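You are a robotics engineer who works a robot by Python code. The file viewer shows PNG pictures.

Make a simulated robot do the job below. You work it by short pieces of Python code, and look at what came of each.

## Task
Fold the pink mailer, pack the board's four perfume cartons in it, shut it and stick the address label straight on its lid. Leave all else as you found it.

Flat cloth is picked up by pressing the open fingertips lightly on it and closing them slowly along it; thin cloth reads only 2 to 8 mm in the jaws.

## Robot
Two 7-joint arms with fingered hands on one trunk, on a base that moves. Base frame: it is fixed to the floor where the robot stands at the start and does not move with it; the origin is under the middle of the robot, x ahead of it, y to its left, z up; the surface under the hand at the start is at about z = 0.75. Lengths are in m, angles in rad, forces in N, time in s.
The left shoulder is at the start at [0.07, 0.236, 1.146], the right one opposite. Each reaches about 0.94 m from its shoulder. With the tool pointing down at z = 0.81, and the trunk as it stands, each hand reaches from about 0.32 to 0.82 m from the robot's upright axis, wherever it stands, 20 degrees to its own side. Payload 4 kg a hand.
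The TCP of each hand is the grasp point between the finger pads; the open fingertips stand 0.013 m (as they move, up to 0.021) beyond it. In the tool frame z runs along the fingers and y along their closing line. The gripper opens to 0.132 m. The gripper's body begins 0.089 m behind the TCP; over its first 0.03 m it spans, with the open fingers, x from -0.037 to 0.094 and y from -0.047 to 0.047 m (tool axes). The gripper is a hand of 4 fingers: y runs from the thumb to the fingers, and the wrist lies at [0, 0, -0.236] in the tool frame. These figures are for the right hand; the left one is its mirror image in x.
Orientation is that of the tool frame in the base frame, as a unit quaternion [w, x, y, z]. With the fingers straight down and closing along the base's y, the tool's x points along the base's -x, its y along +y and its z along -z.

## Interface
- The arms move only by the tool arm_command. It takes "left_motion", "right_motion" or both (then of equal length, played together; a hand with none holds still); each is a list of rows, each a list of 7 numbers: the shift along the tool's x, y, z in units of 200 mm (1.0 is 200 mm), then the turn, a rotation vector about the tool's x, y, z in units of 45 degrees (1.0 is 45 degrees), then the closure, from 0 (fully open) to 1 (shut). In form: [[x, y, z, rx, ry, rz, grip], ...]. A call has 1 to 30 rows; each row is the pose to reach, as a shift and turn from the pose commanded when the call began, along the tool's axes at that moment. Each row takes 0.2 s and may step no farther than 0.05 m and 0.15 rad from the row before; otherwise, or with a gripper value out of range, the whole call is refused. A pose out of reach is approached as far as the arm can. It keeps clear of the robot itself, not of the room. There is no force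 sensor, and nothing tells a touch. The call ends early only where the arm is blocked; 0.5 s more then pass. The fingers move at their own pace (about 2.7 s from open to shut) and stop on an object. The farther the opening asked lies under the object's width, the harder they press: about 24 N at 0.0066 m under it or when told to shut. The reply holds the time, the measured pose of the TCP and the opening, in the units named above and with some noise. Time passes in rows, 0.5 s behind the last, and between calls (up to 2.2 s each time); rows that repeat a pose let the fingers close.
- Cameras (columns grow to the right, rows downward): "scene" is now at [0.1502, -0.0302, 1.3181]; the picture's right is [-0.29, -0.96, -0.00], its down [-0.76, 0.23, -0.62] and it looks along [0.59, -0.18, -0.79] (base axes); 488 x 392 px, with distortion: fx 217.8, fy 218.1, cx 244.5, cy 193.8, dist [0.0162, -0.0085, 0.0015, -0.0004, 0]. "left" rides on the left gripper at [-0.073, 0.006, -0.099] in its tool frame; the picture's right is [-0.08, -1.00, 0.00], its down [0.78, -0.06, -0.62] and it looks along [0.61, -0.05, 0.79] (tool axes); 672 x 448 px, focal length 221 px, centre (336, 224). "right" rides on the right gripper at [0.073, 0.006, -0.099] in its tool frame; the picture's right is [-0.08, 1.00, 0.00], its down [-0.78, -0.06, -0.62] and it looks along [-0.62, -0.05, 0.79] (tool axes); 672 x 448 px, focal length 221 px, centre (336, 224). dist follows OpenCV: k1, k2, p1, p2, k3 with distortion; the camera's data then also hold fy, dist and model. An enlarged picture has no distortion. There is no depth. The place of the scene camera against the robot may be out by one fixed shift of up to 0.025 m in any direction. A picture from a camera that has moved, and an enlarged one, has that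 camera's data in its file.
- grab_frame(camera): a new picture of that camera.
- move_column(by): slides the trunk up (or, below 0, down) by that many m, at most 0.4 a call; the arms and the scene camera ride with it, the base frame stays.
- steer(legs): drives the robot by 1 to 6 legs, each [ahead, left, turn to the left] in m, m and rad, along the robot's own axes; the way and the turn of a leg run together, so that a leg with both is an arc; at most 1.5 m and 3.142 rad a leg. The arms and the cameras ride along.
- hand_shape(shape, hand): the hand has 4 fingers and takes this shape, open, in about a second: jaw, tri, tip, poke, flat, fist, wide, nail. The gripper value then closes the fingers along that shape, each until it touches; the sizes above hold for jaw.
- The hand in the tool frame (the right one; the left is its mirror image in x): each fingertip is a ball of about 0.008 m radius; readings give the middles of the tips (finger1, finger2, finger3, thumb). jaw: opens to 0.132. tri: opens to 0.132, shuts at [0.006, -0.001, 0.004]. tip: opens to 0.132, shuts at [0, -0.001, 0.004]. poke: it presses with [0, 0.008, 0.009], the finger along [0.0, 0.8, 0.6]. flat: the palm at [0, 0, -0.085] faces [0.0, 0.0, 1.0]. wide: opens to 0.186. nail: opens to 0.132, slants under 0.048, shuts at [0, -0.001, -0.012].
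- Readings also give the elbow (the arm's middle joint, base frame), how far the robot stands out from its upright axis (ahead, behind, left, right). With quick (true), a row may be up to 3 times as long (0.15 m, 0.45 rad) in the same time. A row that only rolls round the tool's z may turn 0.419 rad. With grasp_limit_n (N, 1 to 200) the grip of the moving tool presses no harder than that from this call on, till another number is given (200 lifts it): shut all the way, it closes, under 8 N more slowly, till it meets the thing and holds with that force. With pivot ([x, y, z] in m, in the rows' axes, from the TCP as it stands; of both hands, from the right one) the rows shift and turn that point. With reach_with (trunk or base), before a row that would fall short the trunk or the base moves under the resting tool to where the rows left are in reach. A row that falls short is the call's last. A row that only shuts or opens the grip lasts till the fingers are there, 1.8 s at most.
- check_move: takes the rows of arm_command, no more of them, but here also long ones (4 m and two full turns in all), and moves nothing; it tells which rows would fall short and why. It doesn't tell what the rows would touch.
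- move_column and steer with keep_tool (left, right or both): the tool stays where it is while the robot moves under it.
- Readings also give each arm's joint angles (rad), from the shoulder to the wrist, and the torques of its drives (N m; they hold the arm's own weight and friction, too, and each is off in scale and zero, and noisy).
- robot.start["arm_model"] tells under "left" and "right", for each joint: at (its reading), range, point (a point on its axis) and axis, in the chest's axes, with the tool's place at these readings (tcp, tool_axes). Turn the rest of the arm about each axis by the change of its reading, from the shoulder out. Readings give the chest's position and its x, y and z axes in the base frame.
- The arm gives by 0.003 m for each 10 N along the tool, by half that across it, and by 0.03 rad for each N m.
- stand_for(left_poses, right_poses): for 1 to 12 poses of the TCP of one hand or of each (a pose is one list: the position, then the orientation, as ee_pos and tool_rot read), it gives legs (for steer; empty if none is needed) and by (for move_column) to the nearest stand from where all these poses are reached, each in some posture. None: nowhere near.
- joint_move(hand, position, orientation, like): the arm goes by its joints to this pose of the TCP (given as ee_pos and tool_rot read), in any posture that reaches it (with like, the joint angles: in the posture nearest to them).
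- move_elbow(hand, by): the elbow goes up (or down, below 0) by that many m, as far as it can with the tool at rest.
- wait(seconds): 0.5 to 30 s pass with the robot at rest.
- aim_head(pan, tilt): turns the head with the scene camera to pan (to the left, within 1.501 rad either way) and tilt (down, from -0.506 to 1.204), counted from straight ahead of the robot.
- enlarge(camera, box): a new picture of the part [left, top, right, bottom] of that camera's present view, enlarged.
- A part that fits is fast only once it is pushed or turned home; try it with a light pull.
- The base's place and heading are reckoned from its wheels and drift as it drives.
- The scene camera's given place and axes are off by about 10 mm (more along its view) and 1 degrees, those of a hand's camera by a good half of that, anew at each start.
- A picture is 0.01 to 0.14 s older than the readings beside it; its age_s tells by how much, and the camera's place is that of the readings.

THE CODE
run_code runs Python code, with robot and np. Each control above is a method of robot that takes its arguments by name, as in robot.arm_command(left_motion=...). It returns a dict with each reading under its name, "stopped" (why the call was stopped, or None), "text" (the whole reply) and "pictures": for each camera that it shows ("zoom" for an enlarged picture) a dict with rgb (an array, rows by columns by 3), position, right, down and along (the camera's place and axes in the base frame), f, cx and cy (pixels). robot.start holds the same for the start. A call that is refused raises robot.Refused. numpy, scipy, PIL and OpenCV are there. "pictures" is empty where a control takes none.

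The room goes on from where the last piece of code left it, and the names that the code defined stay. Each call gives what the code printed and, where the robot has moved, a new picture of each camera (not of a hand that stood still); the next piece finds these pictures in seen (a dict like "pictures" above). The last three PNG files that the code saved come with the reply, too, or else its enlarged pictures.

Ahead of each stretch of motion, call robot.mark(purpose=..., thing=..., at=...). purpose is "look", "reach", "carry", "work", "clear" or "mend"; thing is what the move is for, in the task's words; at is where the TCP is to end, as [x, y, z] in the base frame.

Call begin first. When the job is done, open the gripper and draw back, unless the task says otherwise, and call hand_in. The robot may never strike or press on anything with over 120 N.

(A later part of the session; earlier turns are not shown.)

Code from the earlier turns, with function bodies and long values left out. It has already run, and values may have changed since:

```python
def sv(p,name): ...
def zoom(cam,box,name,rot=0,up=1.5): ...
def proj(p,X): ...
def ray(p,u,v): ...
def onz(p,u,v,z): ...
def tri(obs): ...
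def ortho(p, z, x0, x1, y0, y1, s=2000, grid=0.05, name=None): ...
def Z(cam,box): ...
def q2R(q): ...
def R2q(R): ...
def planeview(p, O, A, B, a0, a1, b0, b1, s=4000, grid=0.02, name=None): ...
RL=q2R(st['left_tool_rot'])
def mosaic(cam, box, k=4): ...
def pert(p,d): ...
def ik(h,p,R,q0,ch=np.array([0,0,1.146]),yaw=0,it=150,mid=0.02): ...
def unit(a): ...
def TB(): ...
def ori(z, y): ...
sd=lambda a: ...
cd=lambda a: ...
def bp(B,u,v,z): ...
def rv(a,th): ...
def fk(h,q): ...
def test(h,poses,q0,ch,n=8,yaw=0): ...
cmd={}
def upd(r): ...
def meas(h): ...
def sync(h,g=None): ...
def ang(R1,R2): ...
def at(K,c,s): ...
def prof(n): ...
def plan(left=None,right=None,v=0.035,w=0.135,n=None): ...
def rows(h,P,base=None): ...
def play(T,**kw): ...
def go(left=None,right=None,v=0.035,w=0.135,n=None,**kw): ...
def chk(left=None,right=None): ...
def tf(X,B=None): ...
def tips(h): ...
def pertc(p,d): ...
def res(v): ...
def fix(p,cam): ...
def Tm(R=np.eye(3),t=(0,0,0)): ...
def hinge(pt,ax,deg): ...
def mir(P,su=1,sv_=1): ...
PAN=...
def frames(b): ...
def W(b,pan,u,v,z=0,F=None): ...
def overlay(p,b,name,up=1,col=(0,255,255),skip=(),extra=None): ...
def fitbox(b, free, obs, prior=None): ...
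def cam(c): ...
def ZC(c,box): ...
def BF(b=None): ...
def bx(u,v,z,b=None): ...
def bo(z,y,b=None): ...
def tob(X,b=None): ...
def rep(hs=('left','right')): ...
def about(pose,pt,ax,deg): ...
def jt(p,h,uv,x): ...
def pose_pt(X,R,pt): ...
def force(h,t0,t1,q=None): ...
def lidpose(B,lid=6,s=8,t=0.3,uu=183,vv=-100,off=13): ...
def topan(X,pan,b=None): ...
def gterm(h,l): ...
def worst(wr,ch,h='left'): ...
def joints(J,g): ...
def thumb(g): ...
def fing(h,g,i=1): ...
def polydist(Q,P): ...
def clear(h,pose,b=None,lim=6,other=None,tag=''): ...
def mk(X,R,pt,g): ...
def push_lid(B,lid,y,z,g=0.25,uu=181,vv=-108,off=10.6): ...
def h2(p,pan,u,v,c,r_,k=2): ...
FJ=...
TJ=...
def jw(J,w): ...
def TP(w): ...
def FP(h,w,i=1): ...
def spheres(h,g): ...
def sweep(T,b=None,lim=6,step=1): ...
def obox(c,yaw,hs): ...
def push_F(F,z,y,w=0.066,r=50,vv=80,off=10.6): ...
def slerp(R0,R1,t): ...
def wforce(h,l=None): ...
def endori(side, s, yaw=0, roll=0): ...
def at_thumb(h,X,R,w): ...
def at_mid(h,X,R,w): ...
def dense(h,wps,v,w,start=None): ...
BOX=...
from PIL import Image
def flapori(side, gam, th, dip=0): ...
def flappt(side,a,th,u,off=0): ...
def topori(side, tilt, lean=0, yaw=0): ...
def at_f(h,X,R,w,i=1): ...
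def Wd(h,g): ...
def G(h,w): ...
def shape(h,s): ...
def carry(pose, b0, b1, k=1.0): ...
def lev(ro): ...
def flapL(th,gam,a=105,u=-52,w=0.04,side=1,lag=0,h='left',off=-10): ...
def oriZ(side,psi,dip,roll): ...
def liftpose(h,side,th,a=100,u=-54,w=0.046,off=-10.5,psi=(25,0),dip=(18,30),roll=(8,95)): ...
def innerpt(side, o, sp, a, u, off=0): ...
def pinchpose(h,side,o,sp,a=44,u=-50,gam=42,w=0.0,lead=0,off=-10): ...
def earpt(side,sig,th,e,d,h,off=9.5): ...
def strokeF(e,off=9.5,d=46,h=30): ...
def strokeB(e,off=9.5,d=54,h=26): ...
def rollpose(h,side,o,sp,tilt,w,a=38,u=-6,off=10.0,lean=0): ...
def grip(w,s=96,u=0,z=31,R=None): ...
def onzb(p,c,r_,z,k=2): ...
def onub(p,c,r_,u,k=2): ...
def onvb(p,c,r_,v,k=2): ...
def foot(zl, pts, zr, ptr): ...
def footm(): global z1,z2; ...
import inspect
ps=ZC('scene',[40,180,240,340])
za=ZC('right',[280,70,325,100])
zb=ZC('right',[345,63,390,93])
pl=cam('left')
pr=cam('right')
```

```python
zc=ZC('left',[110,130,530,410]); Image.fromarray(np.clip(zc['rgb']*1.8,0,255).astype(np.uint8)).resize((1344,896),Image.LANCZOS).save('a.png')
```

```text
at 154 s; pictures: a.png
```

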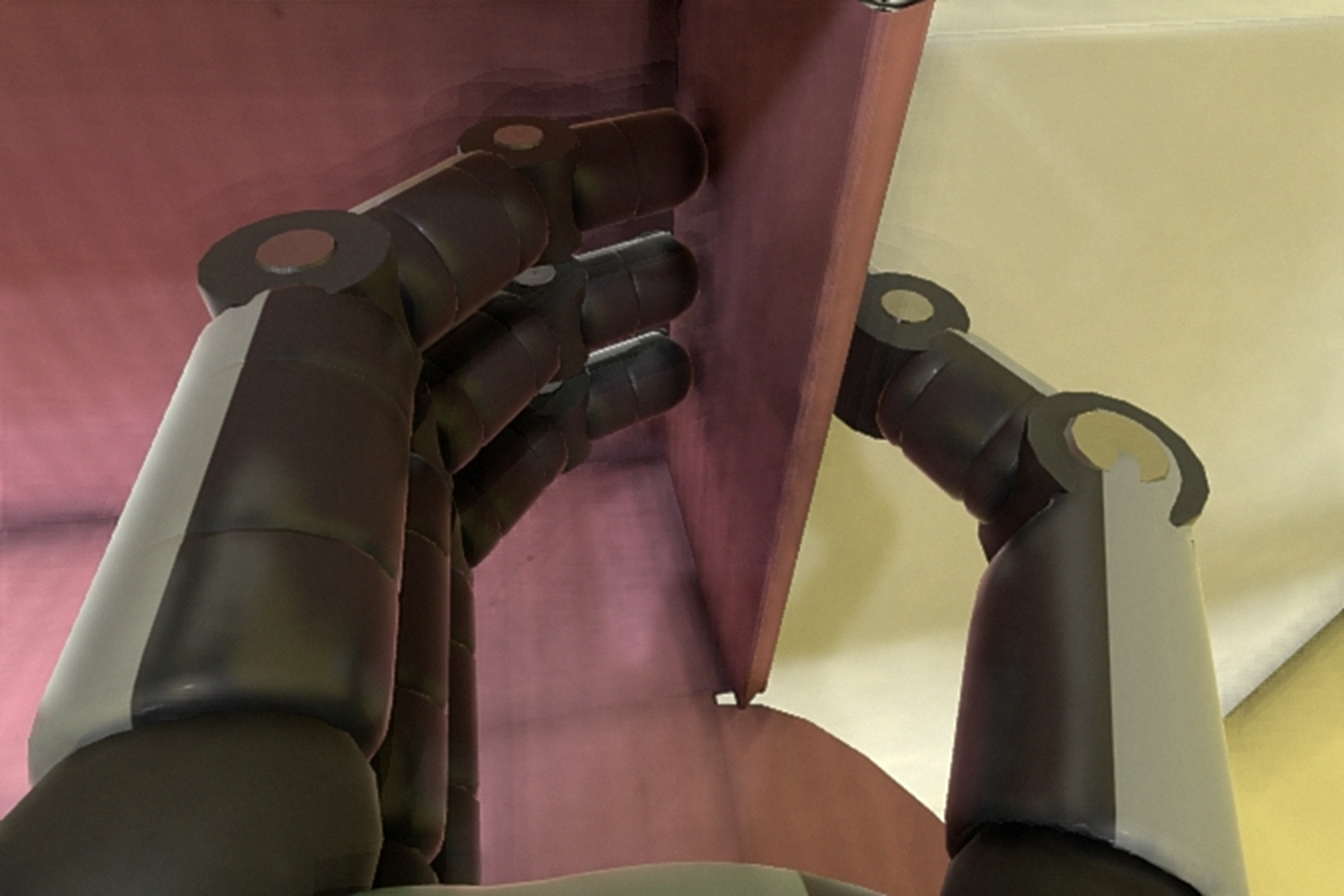

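```python
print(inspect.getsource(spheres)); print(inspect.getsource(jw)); print(TJ); print(FJ)
pL,RL=meas('left')
def ontool(p,c,r,xt,k=2):
    o,d=ray(p,c/k,r/k); o=(o-pL)@RL*1000; d=d@RL; t=(xt-o[0])/d[0]; return np.round(o+t*d,1)
for nm,c,r,x in [('f PIP',296,249,-33),('f DIP',518,135,-33),('t IP1',1115,447,-11),('t IP2',907,305,-11),('f tip',672,150,-23)]:
    print(nm,ontool(zc,c,r,x))
```

```text
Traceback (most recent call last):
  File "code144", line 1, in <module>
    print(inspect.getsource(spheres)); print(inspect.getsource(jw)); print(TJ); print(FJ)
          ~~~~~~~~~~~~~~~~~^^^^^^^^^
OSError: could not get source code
at 154 s; pictures: none, as the robot has not moved
```

```python
print(TJ); print(FJ)
for w in (0.0,0.01,0.02): print(w, np.round(jw(TJ,w),1).tolist(), np.round(jw(FJ,w),1).tolist())
nm,X,rr=spheres('left',G('left',0.008))
for a,b,c in zip(nm,X,rr):
    if a[:2] in('th','f2'): print(a,np.round(b*1000,1),c)
pL,RL=meas('left')
def ontool(p,c,r,xt,k=2):
    o,d=ray(p,c/k,r/k); o=(o-pL)@RL*1000; d=d@RL; t=(xt-o[0])/d[0]; return np.round(o+t*d,1)
for n_,c,r,x in [('f PIP',296,249,-33),('f DIP',518,135,-33),('t IP1',1115,447,-11),('t IP2',907,305,-11),('f tip',672,150,-23)]:
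    print(n_,ontool(zc,c,r,x))
```

```text
[[[ -30.   -88. ]
  [ -44.   -40. ]
  [ -21.   -12. ]
  [ -10.     4. ]]

 [[ -30.   -88. ]
  [ -48.   -42. ]
  [ -27.6  -13. ]
  [ -18.     4. ]]

 [[ -30.   -88. ]
  [ -62.   -46.5]
  [ -52.   -14. ]
  [ -43.     4. ]]

 [[ -30.   -88. ]
  [ -63.   -49. ]
  [ -62.8  -14. ]
  [ -59.5    4. ]]

 [[ -30.   -88. ]
  [ -56.7  -47. ]
  [ -72.8  -14. ]
  [ -76.     4.3]]

 [[ -30.   -88. ]
  [ -68.   -56. ]
  [ -90.   -31. ]
  [-102.   -13. ]]]
[[[ 30.  -88. ]
  [ 41.  -40. ]
  [ 26.   -7. ]
  [  8.    5. ]]

 [[ 30.  -88. ]
  [ 44.  -41.4]
  [ 32.   -8.5]
  [ 16.    5. ]]

 [[ 30.  -88. ]
  [ 56.  -46.5]
  [ 53.  -12. ]
  [ 41.    5. ]]

 [[ 30.  -88. ]
  [ 60.  -49. ]
  [ 64.  -14.5]
  [ 57.5   5. ]]

 [[ 30.  -88. ]
  [ 57.5 -49. ]
  [ 69.7 -16.6]
  [ 74.    5. ]]

 [[ 30.  -88. ]
  [ 68.  -56. ]
  [ 92.  -29. ]
  [101.  -12. ]]]
0.0 [[-30.0, -88.0], [-44.0, -40.0], [-21.0, -12.0], [-10.0, 4.0]] [[30.0, -88.0], [41.0, -40.0], [26.0, -7.0], [8.0, 5.0]]
0.01 [[-30.0, -88.0], [-46.5, -41.2], [-25.1, -12.6], [-15.0, 4.0]] [[30.0, -88.0], [42.9, -40.9], [29.8, -7.9], [13.0, 5.0]]
0.02 [[-30.0, -88.0], [-49.1, -42.4], [-29.6, -13.1], [-20.0, 4.0]] [[30.0, -88.0], [45.0, -41.8], [33.7, -8.8], [18.0, 5.0]]
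f2p [  0.  30. -88.] 11.0
f2p [  0.   31.8 -81.2] 10.928571428571429
f2p [  0.   33.6 -74.5] 10.857142857142858
f2p [  0.   35.4 -67.7] 10.785714285714285
f2p [  0.   37.1 -61. ] 10.714285714285715
f2p [  0.   38.9 -54.2] 10.642857142857142
f2p [  0.   40.7 -47.5] 10.571428571428573
f2m [  0.   42.5 -40.7] 10.5
f2m [  0.   39.8 -34.1] 10.200000000000001
f2m [  0.   37.1 -27.5] 9.9
f2m [  0.   34.4 -20.9] 9.6
f2m [  0.   31.7 -14.3] 9.3
f2d [ 0.  29.  -7.7] 9.0
f2d [ 0.  24.7 -4.6] 8.75
f2d [ 0.  20.5 -1.4] 8.5
f2d [ 0.  16.2  1.8] 8.25
f2T [ 0. 12.  5.] 8.0
thp [  0. -30. -88.] 13.0
thp [  0.  -32.3 -81.3] 12.857142857142858
thp [  0.  -34.6 -74.6] 12.714285714285715
thp [  0.  -36.9 -67.9] 12.57142857142857
thp [  0.  -39.1 -61.1] 12.428571428571429
thp [  0.  -41.4 -54.4] 12.285714285714285
thp [  0.  -43.7 -47.7] 12.142857142857142
thm [  0. -46. -41.] 12.0
thm [  0.  -41.7 -35.3] 11.600000000000001
thm [  0.  -37.3 -29.6] 11.2
thm [  0.  -33.  -23.9] 10.8
thm [  0.  -28.6 -18.2] 10.399999999999999
thd [  0.  -24.3 -12.5] 10.0
thd [  0.  -21.7  -8.4] 9.75
thd [  0.  -19.2  -4.2] 9.5
thd [  0.  -16.6  -0.1] 9.25
thT [  0. -14.   4.] 9.0
f PIP [-33.   42.3 -45.6]
f DIP [-33.   27.6 -17.4]
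t IP1 [-11.  -48.1 -45.6]
t IP2 [-11.  -27.9 -19.8]
f tip [-23.    8.7   1.8]
at 154 s; pictures: none, as the robot has not moved
```

```python
robot.mark(purpose='work',thing='pink mailer: left inner wall, tabs into slots',at=bx(-8,104,16).tolist())
Rr=cmd['right'][1]; pr0=cmd['right'][0]
go(right=[(pr0,Rr,G('right',0.143))],left=[mk(bx(-9,104.5,24),topori(1,-10),[0,0,0.003],G('left',0.022))],n=2)
go(left=[(cmd['left'][0],cmd['left'][1],1.0)],n=3)
rep(); footm()
```

```text
left t=156.8 tcp(box) [-10.3 107.5  25.6] err [-1.2  3.6 -1.4] rot [-0.1   0.02  0.09] w 0.0141 elb [0.303 0.298 1.238] q [ 1.27  0.81 -1.93  1.71 -1.14 -0.41  0.73]
   tool [[-23.3, 10.6, 3.5], [0.3, 11.9, 3.6], [22.7, 11.7, 4.1], [1.2, -11.2, 1.1]]
   box [[-33.6, 97.6, 20.3], [-10.0, 96.4, 20.0], [12.4, 96.7, 19.5], [-9.2, 118.7, 26.4]] tq [18.47, 1.82, 9.31, 3.99, 0.21, 0.77, 0.28]
right t=156.8 tcp(box) [  -1.4 -105.    30.2] err [-0.6 -3.   0.1] rot [-0.24  0.37  0.74] w 0.1453 elb [ 0.224 -0.549  1.051] q [ 0.52  0.51 -1.35  1.44 -0.3   0.23  2.03]
   tool [[22.3, 81.1, 1.2], [-0.5, 78.3, 3.7], [-23.0, 76.0, 4.5], [-0.1, -82.6, -1.8]]
   box [[78.8, -91.9, 51.7], [76.7, -98.4, 29.6], [75.0, -106.2, 8.4], [-83.9, -110.2, 29.5]] tq [14.09, -1.1, 6.22, 6.59, 1.52, 0.86, 0.01]
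at 157 s; pictures: scene, right, left, l.png, r.png
```

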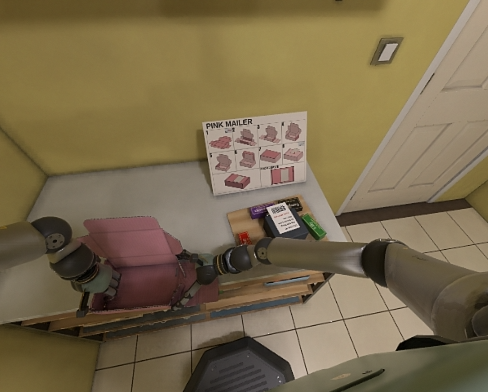

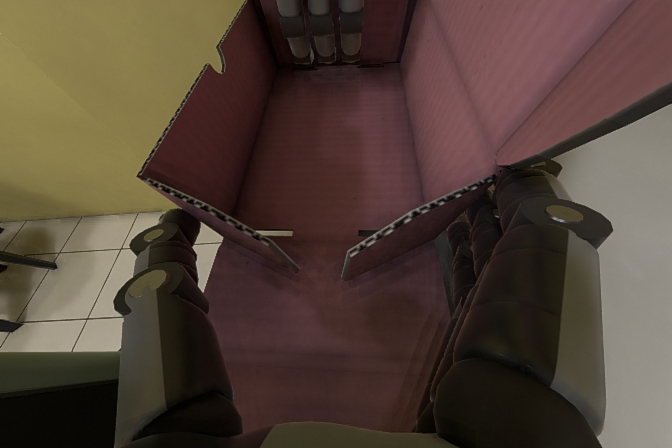

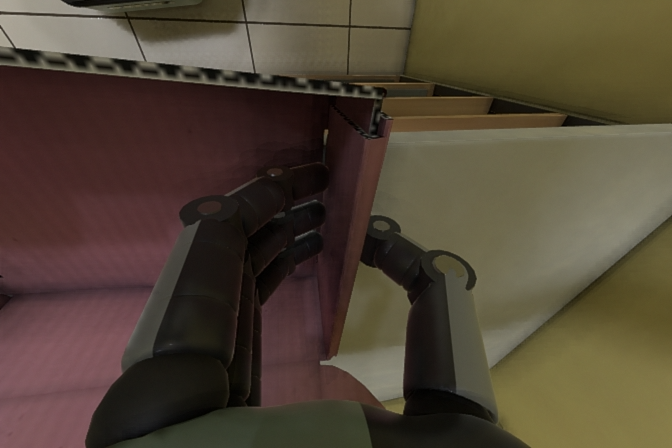

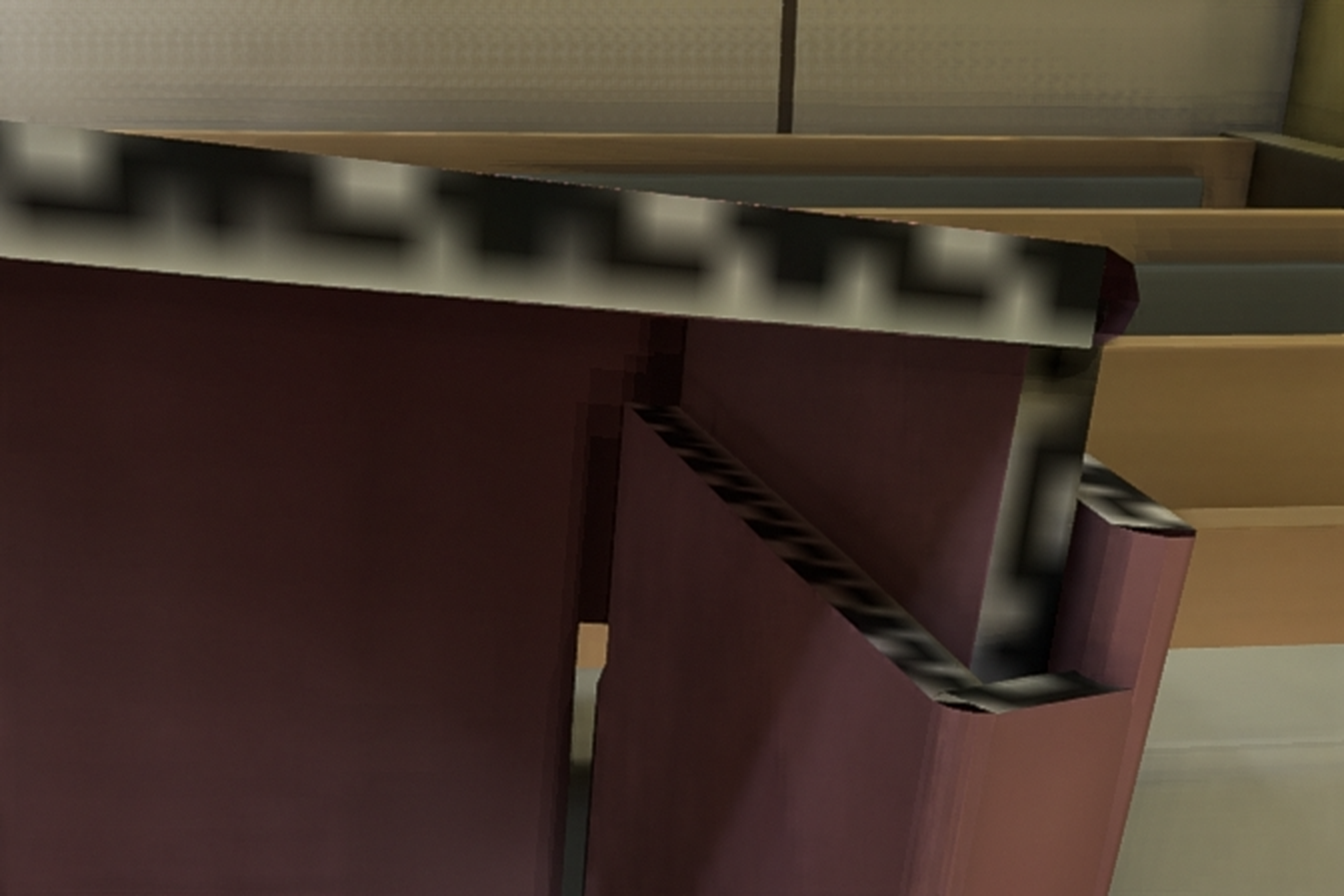

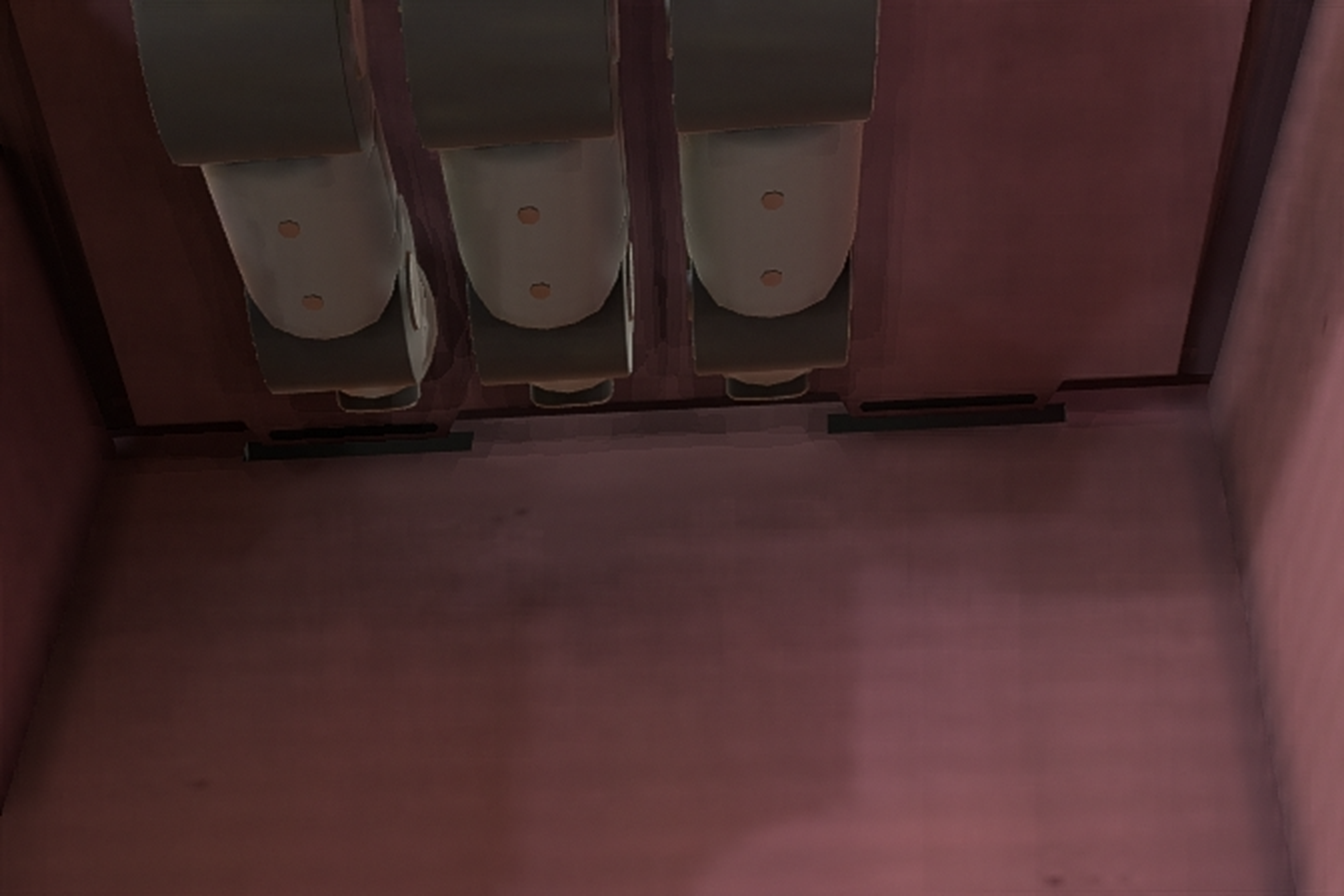

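```python
print({k:(v[0],v[1],v[2],np.round(v[3],1).tolist()) for k,v in PAN.items() if k in('base','oL','sL','iL','eFL','F','slot1','slotL1') or k.startswith('slot')})
za=ZC('right',[272,62,326,98]); Image.fromarray(np.clip(za['rgb']*2.2,0,255).astype(np.uint8)).resize((1344,896),Image.LANCZOS).save('a.png')
zb=ZC('left',[305,95,401,159]); Image.fromarray(np.clip(zb['rgb']*2.2,0,255).astype(np.uint8)).resize((1344,896),Image.LANCZOS).save('b.png')
```

```text
{'base': (None, None, None, [[-69, -108], [69, -108], [69, 108], [-69, 108]]), 'F': ('base', (-69, 0), (0, 1, 0), [[-69.0, -105.3], [-132.0, -105.3], [-132.0, -11.0], [-121.0, 0.0], [-132.0, 11.0], [-132.0, 105.3], [-69.0, 105.3]]), 'eFL': ('F', (0, 105.3), (1, 0, 0), [[-72.0, 105.3], [-129.5, 105.3], [-127.6, 145.0], [-114.0, 170.0], [-76.0, 170.0], [-72.0, 166.0]]), 'oL': ('base', (0, 108), (1, 0, 0), [[-68.0, 108.0], [-70.5, 114.0], [-70.5, 172.2], [70.5, 172.2], [70.5, 114.0], [68.0, 108.0]]), 'sL': ('oL', (0, 172.2), (1, 0, 0), [[-66.5, 172.2], [-66.3, 178.0], [66.3, 178.0], [66.5, 172.2]]), 'iL': ('sL', (0, 178), (1, 0, 0), [[-66.3, 178.0], [-63.3, 239.2], [-50.0, 239.2], [-48.0, 242.3], [-25.0, 242.3], [-23.0, 239.2], [23.0, 239.2], [25.0, 242.3], [48.0, 242.3], [50.0, 239.2], [63.3, 239.2], [66.3, 178.0]]), 'slotL1': ('base', (0, 0), (1, 0, 0), [[22.0, 99.7], [51.0, 99.7], [51.0, 104.0], [22.0, 104.0]]), 'slotL-1': ('base', (0, 0), (1, 0, 0), [[-22.0, 99.7], [-51.0, 99.7], [-51.0, 104.0], [-22.0, 104.0]]), 'slotR1': ('base', (0, 0), (1, 0, 0), [[22.0, -99.7], [51.0, -99.7], [51.0, -104.0], [22.0, -104.0]]), 'slotR-1': ('base', (0, 0), (1, 0, 0), [[-22.0, -99.7], [-51.0, -99.7], [-51.0, -104.0], [-22.0, -104.0]])}
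at 157 s; pictures: a.png, b.png
```

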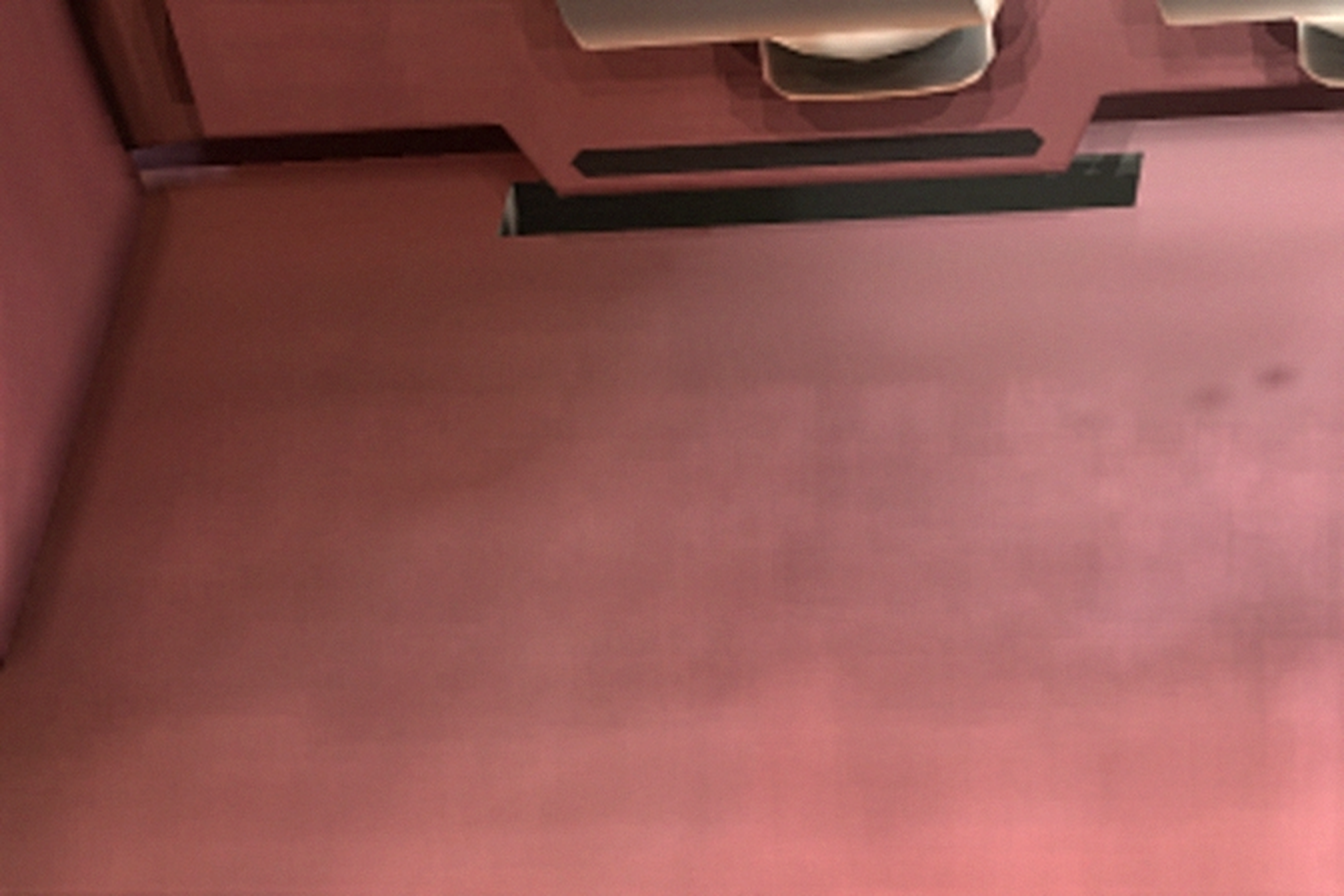

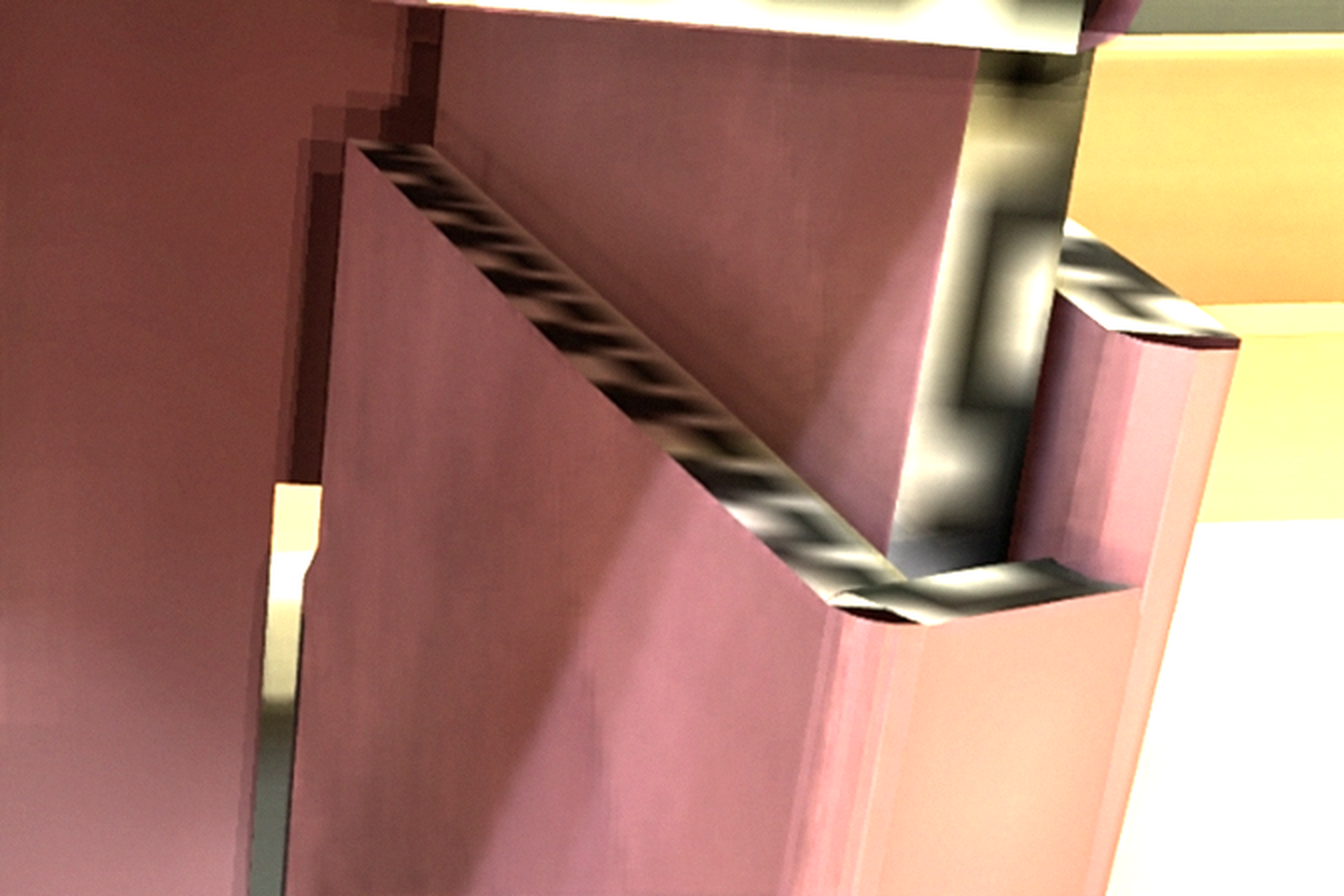

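```python
Lp=lambda z,t,v=106.5,g=1.0: mk(bx(-9,v,z),topori(1,t),[0,0,0.003],g)
go(left=[Lp(19,-13),Lp(17.5,-14)],right=[(pr0,Rr,G('right',0.143)),(pr0,Rr,G('right',0.126))],n=5)
rep(); footm()
```

```text
left t=158.4 tcp(box) [-10.  107.7  23.3] err [-0.9  1.9  2.9] rot [-0.28  0.11  0.06] w 0.014 elb [0.314 0.284 1.231] q [ 1.26  0.76 -1.94  1.69 -1.19 -0.46  0.79]
   tool [[-23.0, 9.9, 2.4], [-0.1, 11.1, 1.9], [22.7, 11.7, 4.1], [0.1, -12.5, 0.5]]
   box [[-33.0, 98.6, 18.7], [-10.1, 97.3, 18.8], [12.7, 97.3, 16.5], [-9.9, 119.9, 25.8]] tq [16.21, 2.26, 7.71, 3.14, 0.31, 0.67, 0.25]
right t=158.4 tcp(box) [  -1.4 -104.5   30.5] err [-0.5 -2.6  0.4] rot [-0.17  0.44  0.79] w 0.1412 elb [ 0.224 -0.547  1.052] q [ 0.52  0.51 -1.35  1.44 -0.3   0.23  2.03]
   tool [[23.2, 80.3, 2.4], [-0.5, 78.3, 3.7], [-23.0, 75.1, 4.8], [-0.1, -82.6, -1.8]]
   box [[78.0, -90.1, 52.3], [76.7, -97.9, 29.8], [74.1, -105.5, 8.5], [-83.9, -109.9, 29.9]] tq [13.83, -0.71, 6.32, 6.52, 1.64, 0.76, -0.04]
at 158 s; pictures: scene, right, left, l.png, r.png
```

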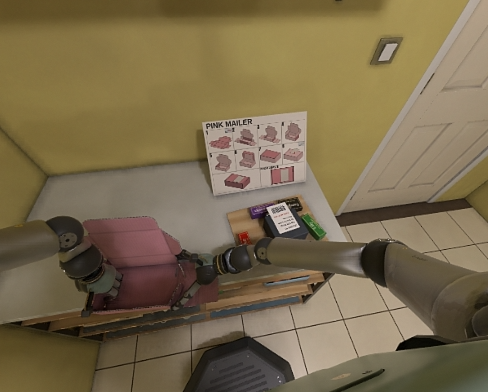

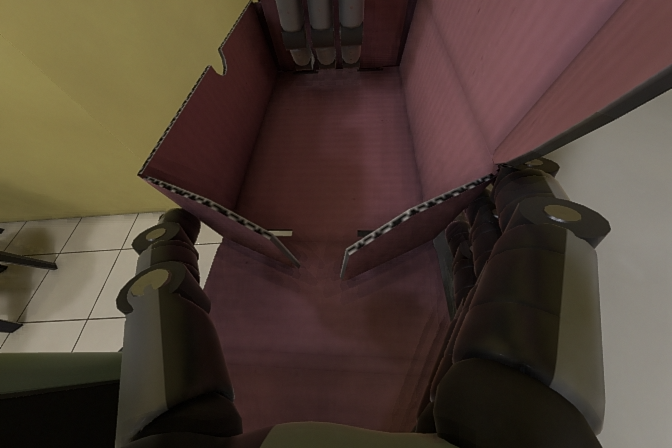

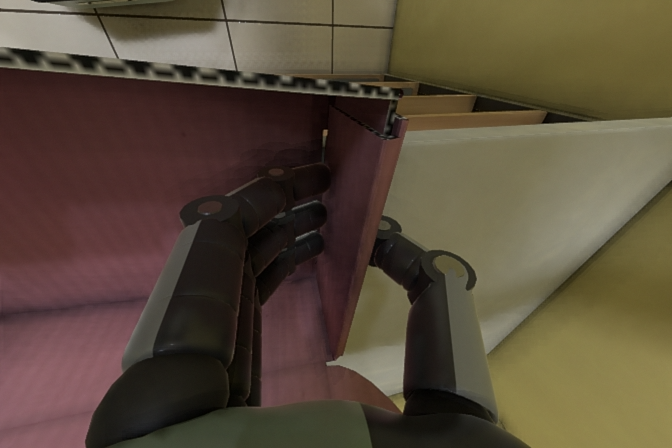

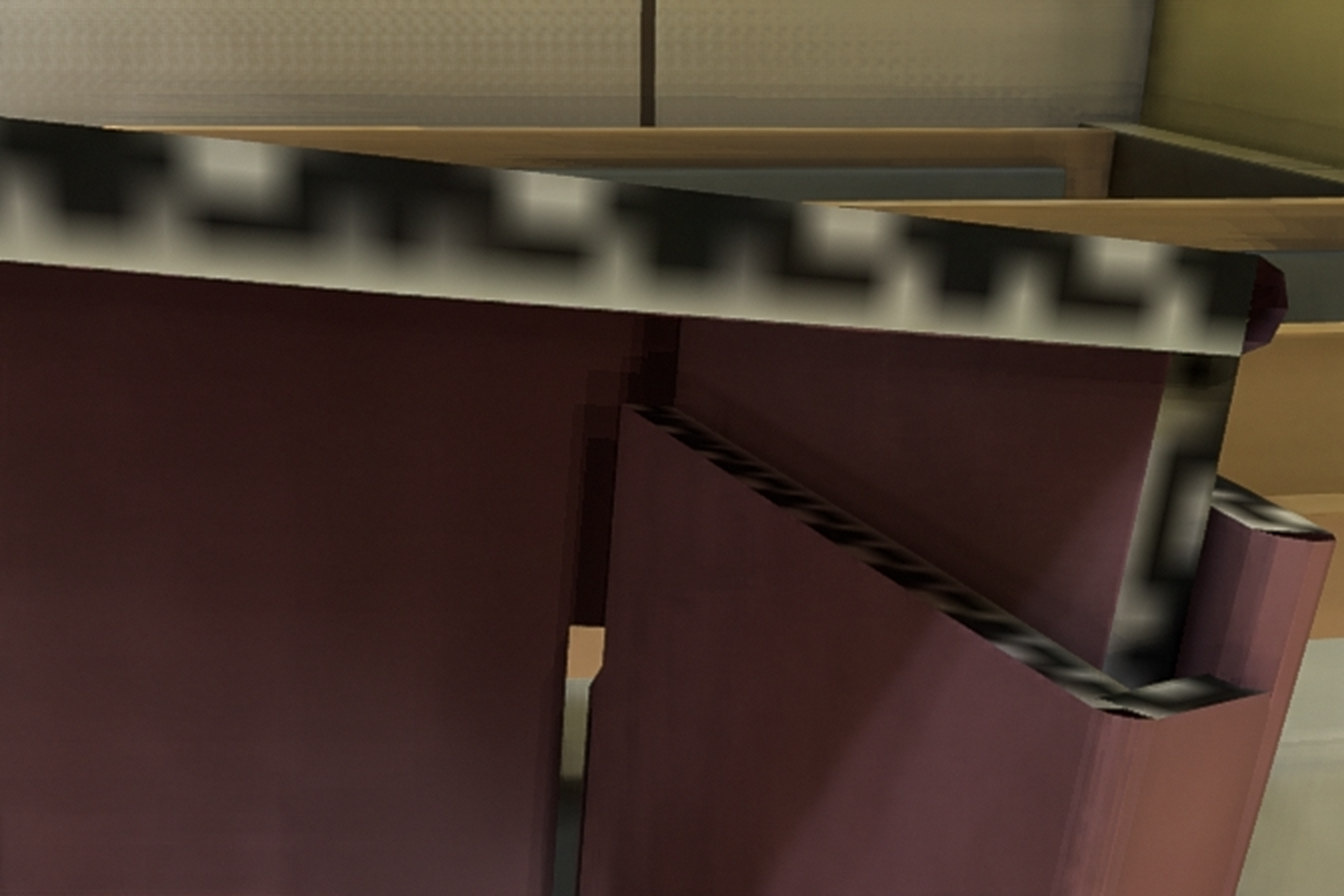

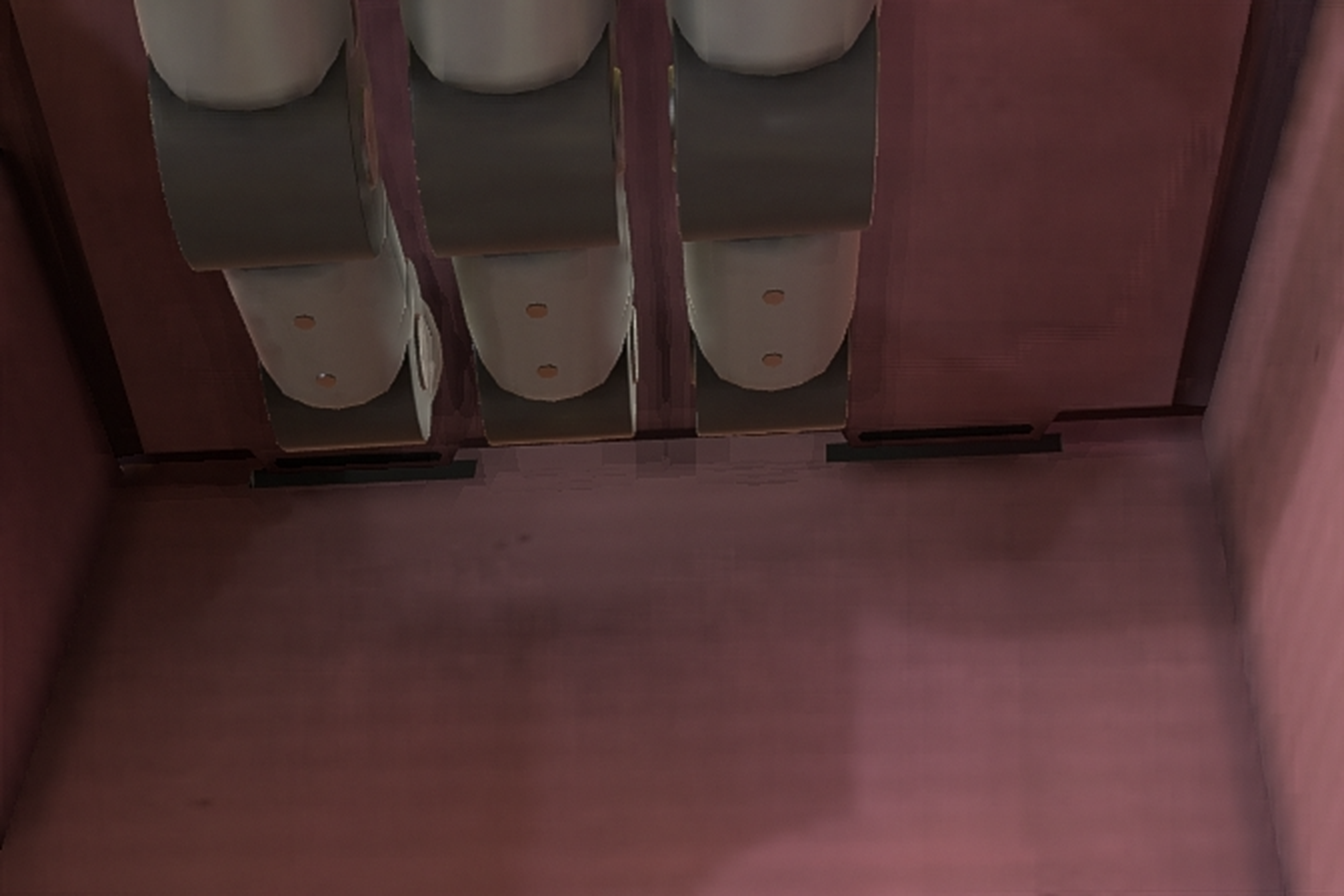

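```python
robot.mark(purpose='work',thing='pink mailer: squeeze long walls upright',at=(pr0+0.013*(TB()@BF(BOX))[:,1]).tolist())
vb=(TB()@BF(BOX))[:,1]
pr1=pr0+0.012*vb
clear('right',(pr1,Rr,G('right',0.152)),dict(BOX,v=BOX['v']+3,F=83,B=88),tag='in')
go(right=[(pr0,Rr,G('right',0.154))],n=2)
go(right=[(pr1,Rr,G('right',0.154))],left=[Lp(14.5,-14)],n=2)
rep()
go(right=[(pr1,Rr,G('right',0.124))],n=4)
rep(); footm()
```

```text
in [-1, -93, 30] thd-F:-1 f1m-B:-7 f2d-B:-1 f3d-B:3 f1d-lid:-3 thd-eFR:-1 f1m-eBR:-5 f2d-eBR:-1 f3d-eBR:3 f1m-dR:-3 f3T-table:5
left t=161.0 tcp(box) [-10.9 106.9  22. ] err [-1.9  1.2  4.6] rot [-0.17  0.12  0.06] w 0.0142 elb [0.315 0.283 1.23 ] q [ 1.26  0.75 -1.94  1.68 -1.18 -0.46  0.79]
   tool [[-23.0, 9.9, 2.4], [-0.1, 11.1, 1.9], [22.7, 10.8, 2.8], [0.1, -12.5, 0.5]]
   box [[-33.9, 97.8, 17.3], [-11.0, 96.6, 17.5], [11.8, 97.1, 16.7], [-10.9, 119.1, 24.5]] tq [14.57, 1.83, 6.74, 1.96, 0.71, 0.58, 0.24]
right t=161.0 tcp(box) [ -2.  -93.7  30.1] err [-1.2 -3.7  0. ] rot [-0.23  0.33  0.51] w 0.154 elb [ 0.224 -0.539  1.05 ] q [ 0.52  0.48 -1.35  1.43 -0.3   0.22  2.03]
   tool [[23.0, 85.1, -1.8], [-0.3, 85.3, -0.8], [-23.4, 85.1, -2.3], [0.6, -89.2, -4.2]]
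   box [[82.4, -83.4, 53.5], [83.2, -91.2, 31.6], [83.8, -101.3, 10.8], [-91.0, -100.8, 30.7]] tq [14.2, -0.85, 6.19, 6.26, 1.49, 0.74, 0.0]
left t=162.4 tcp(box) [-10.6 107.3  21.8] err [-1.5  1.6  4.4] rot [-0.05  0.11  0.18] w 0.0143 elb [0.315 0.283 1.23 ] q [ 1.26  0.75 -1.94  1.68 -1.18 -0.46  0.79]
   tool [[-23.7, 8.9, 1.6], [-0.1, 11.1, 1.9], [22.7, 10.8, 2.8], [0.3, -11.7, 2.0]]
   box [[-34.3, 98.9, 18.1], [-10.7, 96.9, 17.3], [12.1, 97.5, 16.4], [-10.3, 119.1, 22.7]] tq [15.03, 1.29, 6.69, 2.92, 0.71, 0.67, 0.14]
right t=162.4 tcp(box) [ -3.8 -95.4  31.7] err [-3.  -5.3  1.6] rot [-0.17  0.3   1.28] w 0.1381 elb [ 0.228 -0.536  1.05 ] q [ 0.52  0.48 -1.35  1.43 -0.31  0.23  2.03]
   tool [[23.4, 80.1, 1.1], [-0.4, 76.4, 3.0], [-23.4, 74.7, 4.7], [0.1, -82.7, -1.6]]
   box [[75.3, -81.4, 54.3], [72.4, -88.8, 31.5], [71.5, -96.0, 9.5], [-86.3, -101.2, 31.0]] tq [14.9, -1.35, 6.94, 5.44, 2.2, 0.24, 0.2]
at 162 s; pictures: scene, right, l.png, r.png
```

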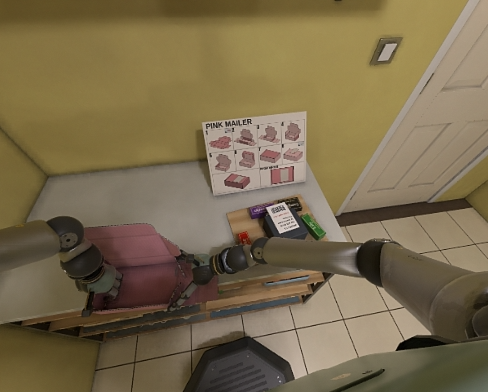

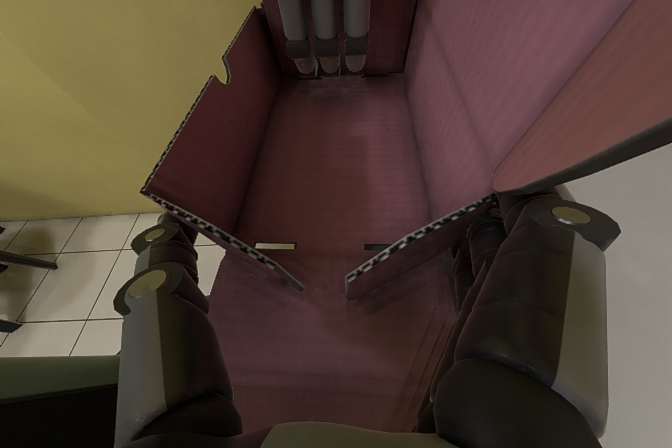

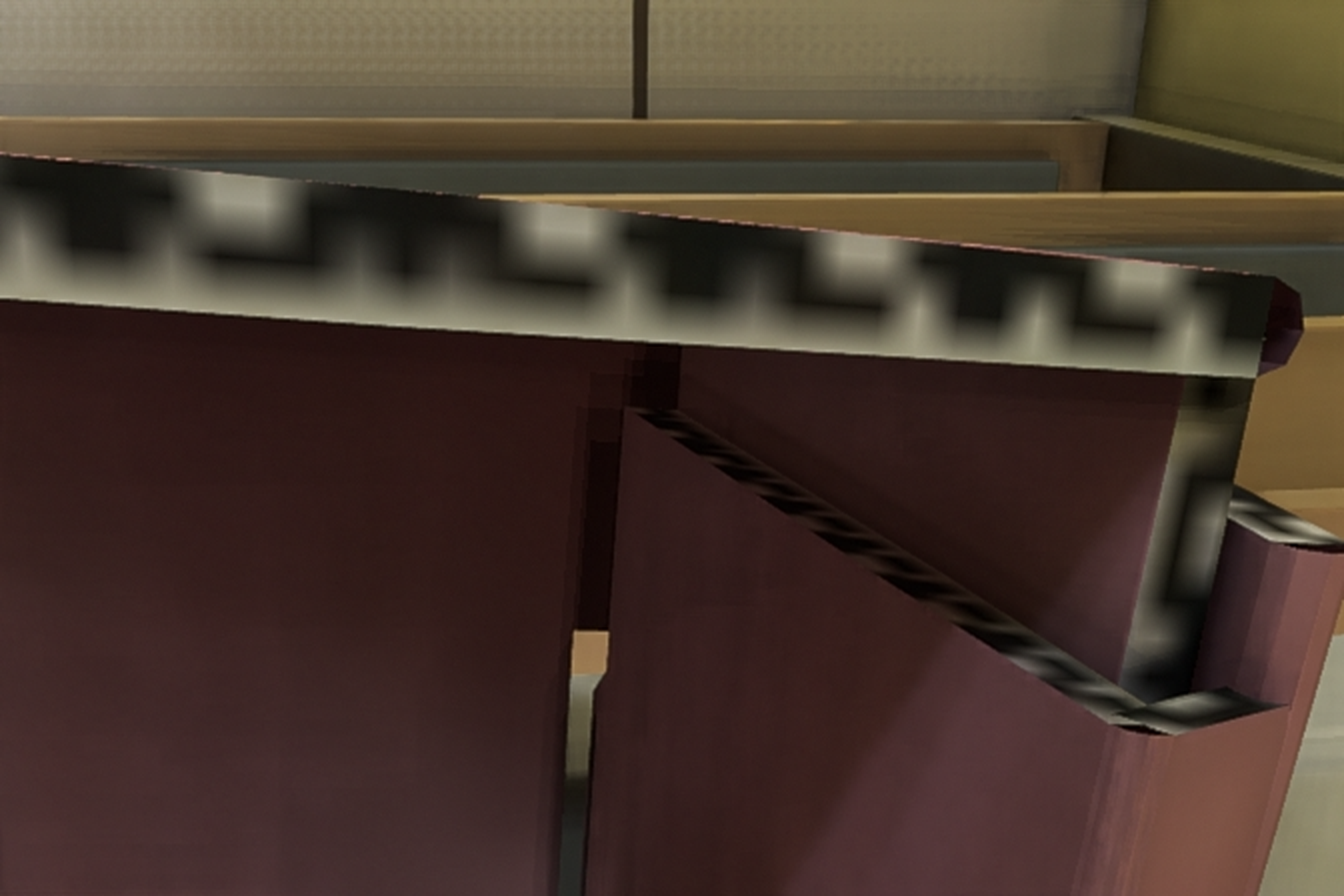

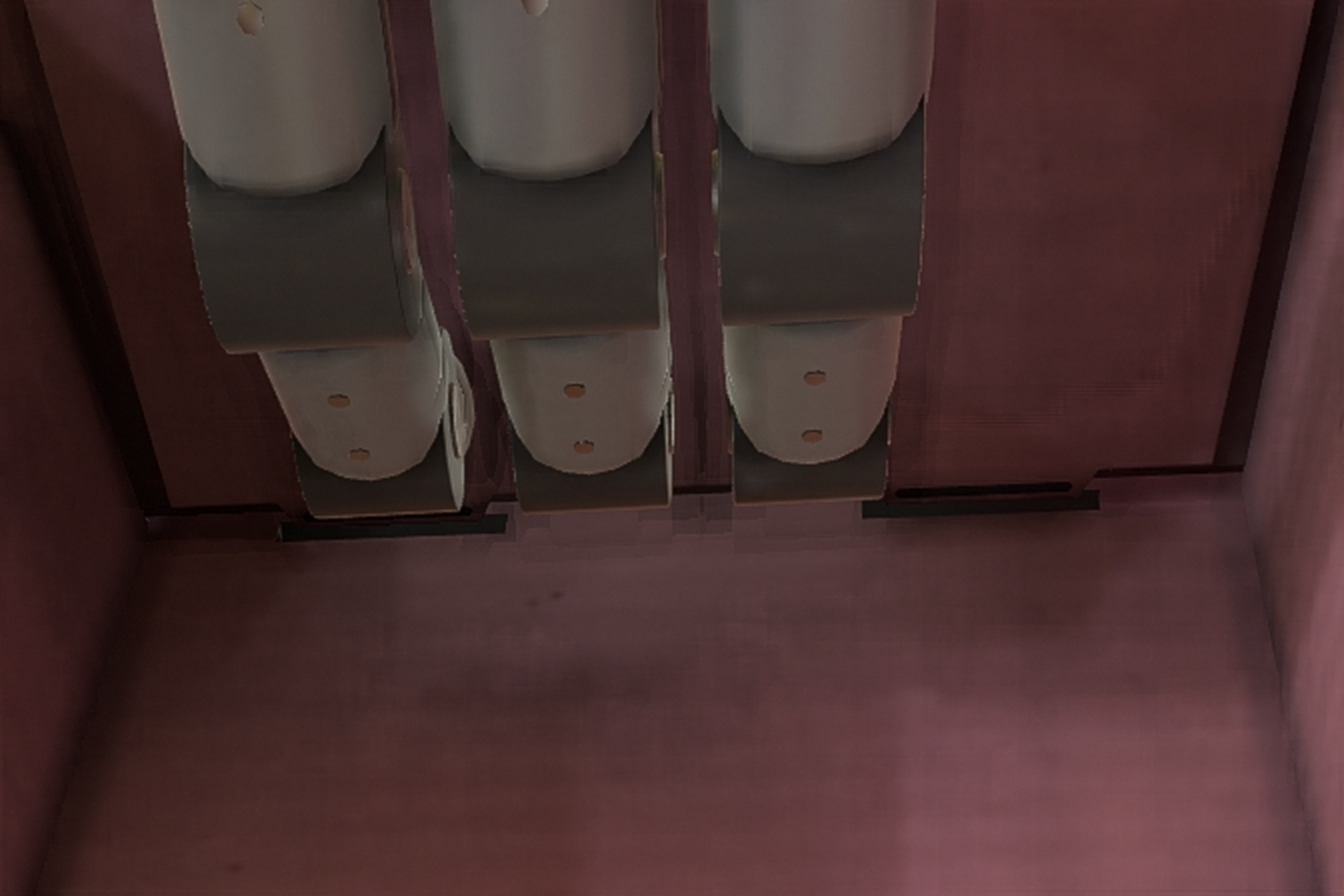

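```python
robot.mark(purpose='work',thing='pink mailer: left inner wall, tabs into slots',at=bx(-9,106,17).tolist())
go(left=[Lp(15,-14)],n=2,grasp_limit_n=12)
rep(); footm()
```

```text
left t=163.3 tcp(box) [ -8.6 107.2  18.7] err [0.5 1.4 0.8] rot [-0.16 -0.11  0.04] w 0.0126 elb [0.312 0.281 1.23 ] q [ 1.26  0.75 -1.94  1.68 -1.18 -0.47  0.79]
   tool [[-23.7, 8.9, 1.6], [-0.1, 11.2, 3.6], [22.4, 10.0, 3.4], [0.3, -14.7, 3.3]]
   box [[-32.2, 98.9, 15.0], [-8.6, 97.2, 12.5], [13.9, 98.3, 13.1], [-8.3, 122.3, 19.0]] tq [14.99, 1.8, 6.6, 2.72, 0.28, 0.8, 0.15]
right t=163.3 tcp(box) [ -3.4 -93.   31.7] err [-2.6 -2.9  1.6] rot [0.01 0.18 1.48] w 0.1362 elb [ 0.226 -0.54   1.05 ] q [ 0.52  0.48 -1.35  1.43 -0.32  0.23  2.03]
   tool [[23.1, 78.4, 2.2], [0.0, 74.9, 3.5], [-23.4, 74.7, 4.7], [-0.4, -83.2, 0.1]]
   box [[73.8, -78.0, 53.8], [71.2, -85.6, 31.8], [71.8, -93.2, 9.7], [-86.5, -97.7, 29.7]] tq [13.96, -0.54, 7.0, 5.78, 2.24, 0.0, 0.25]
at 163 s; pictures: scene, l.png, r.png
```

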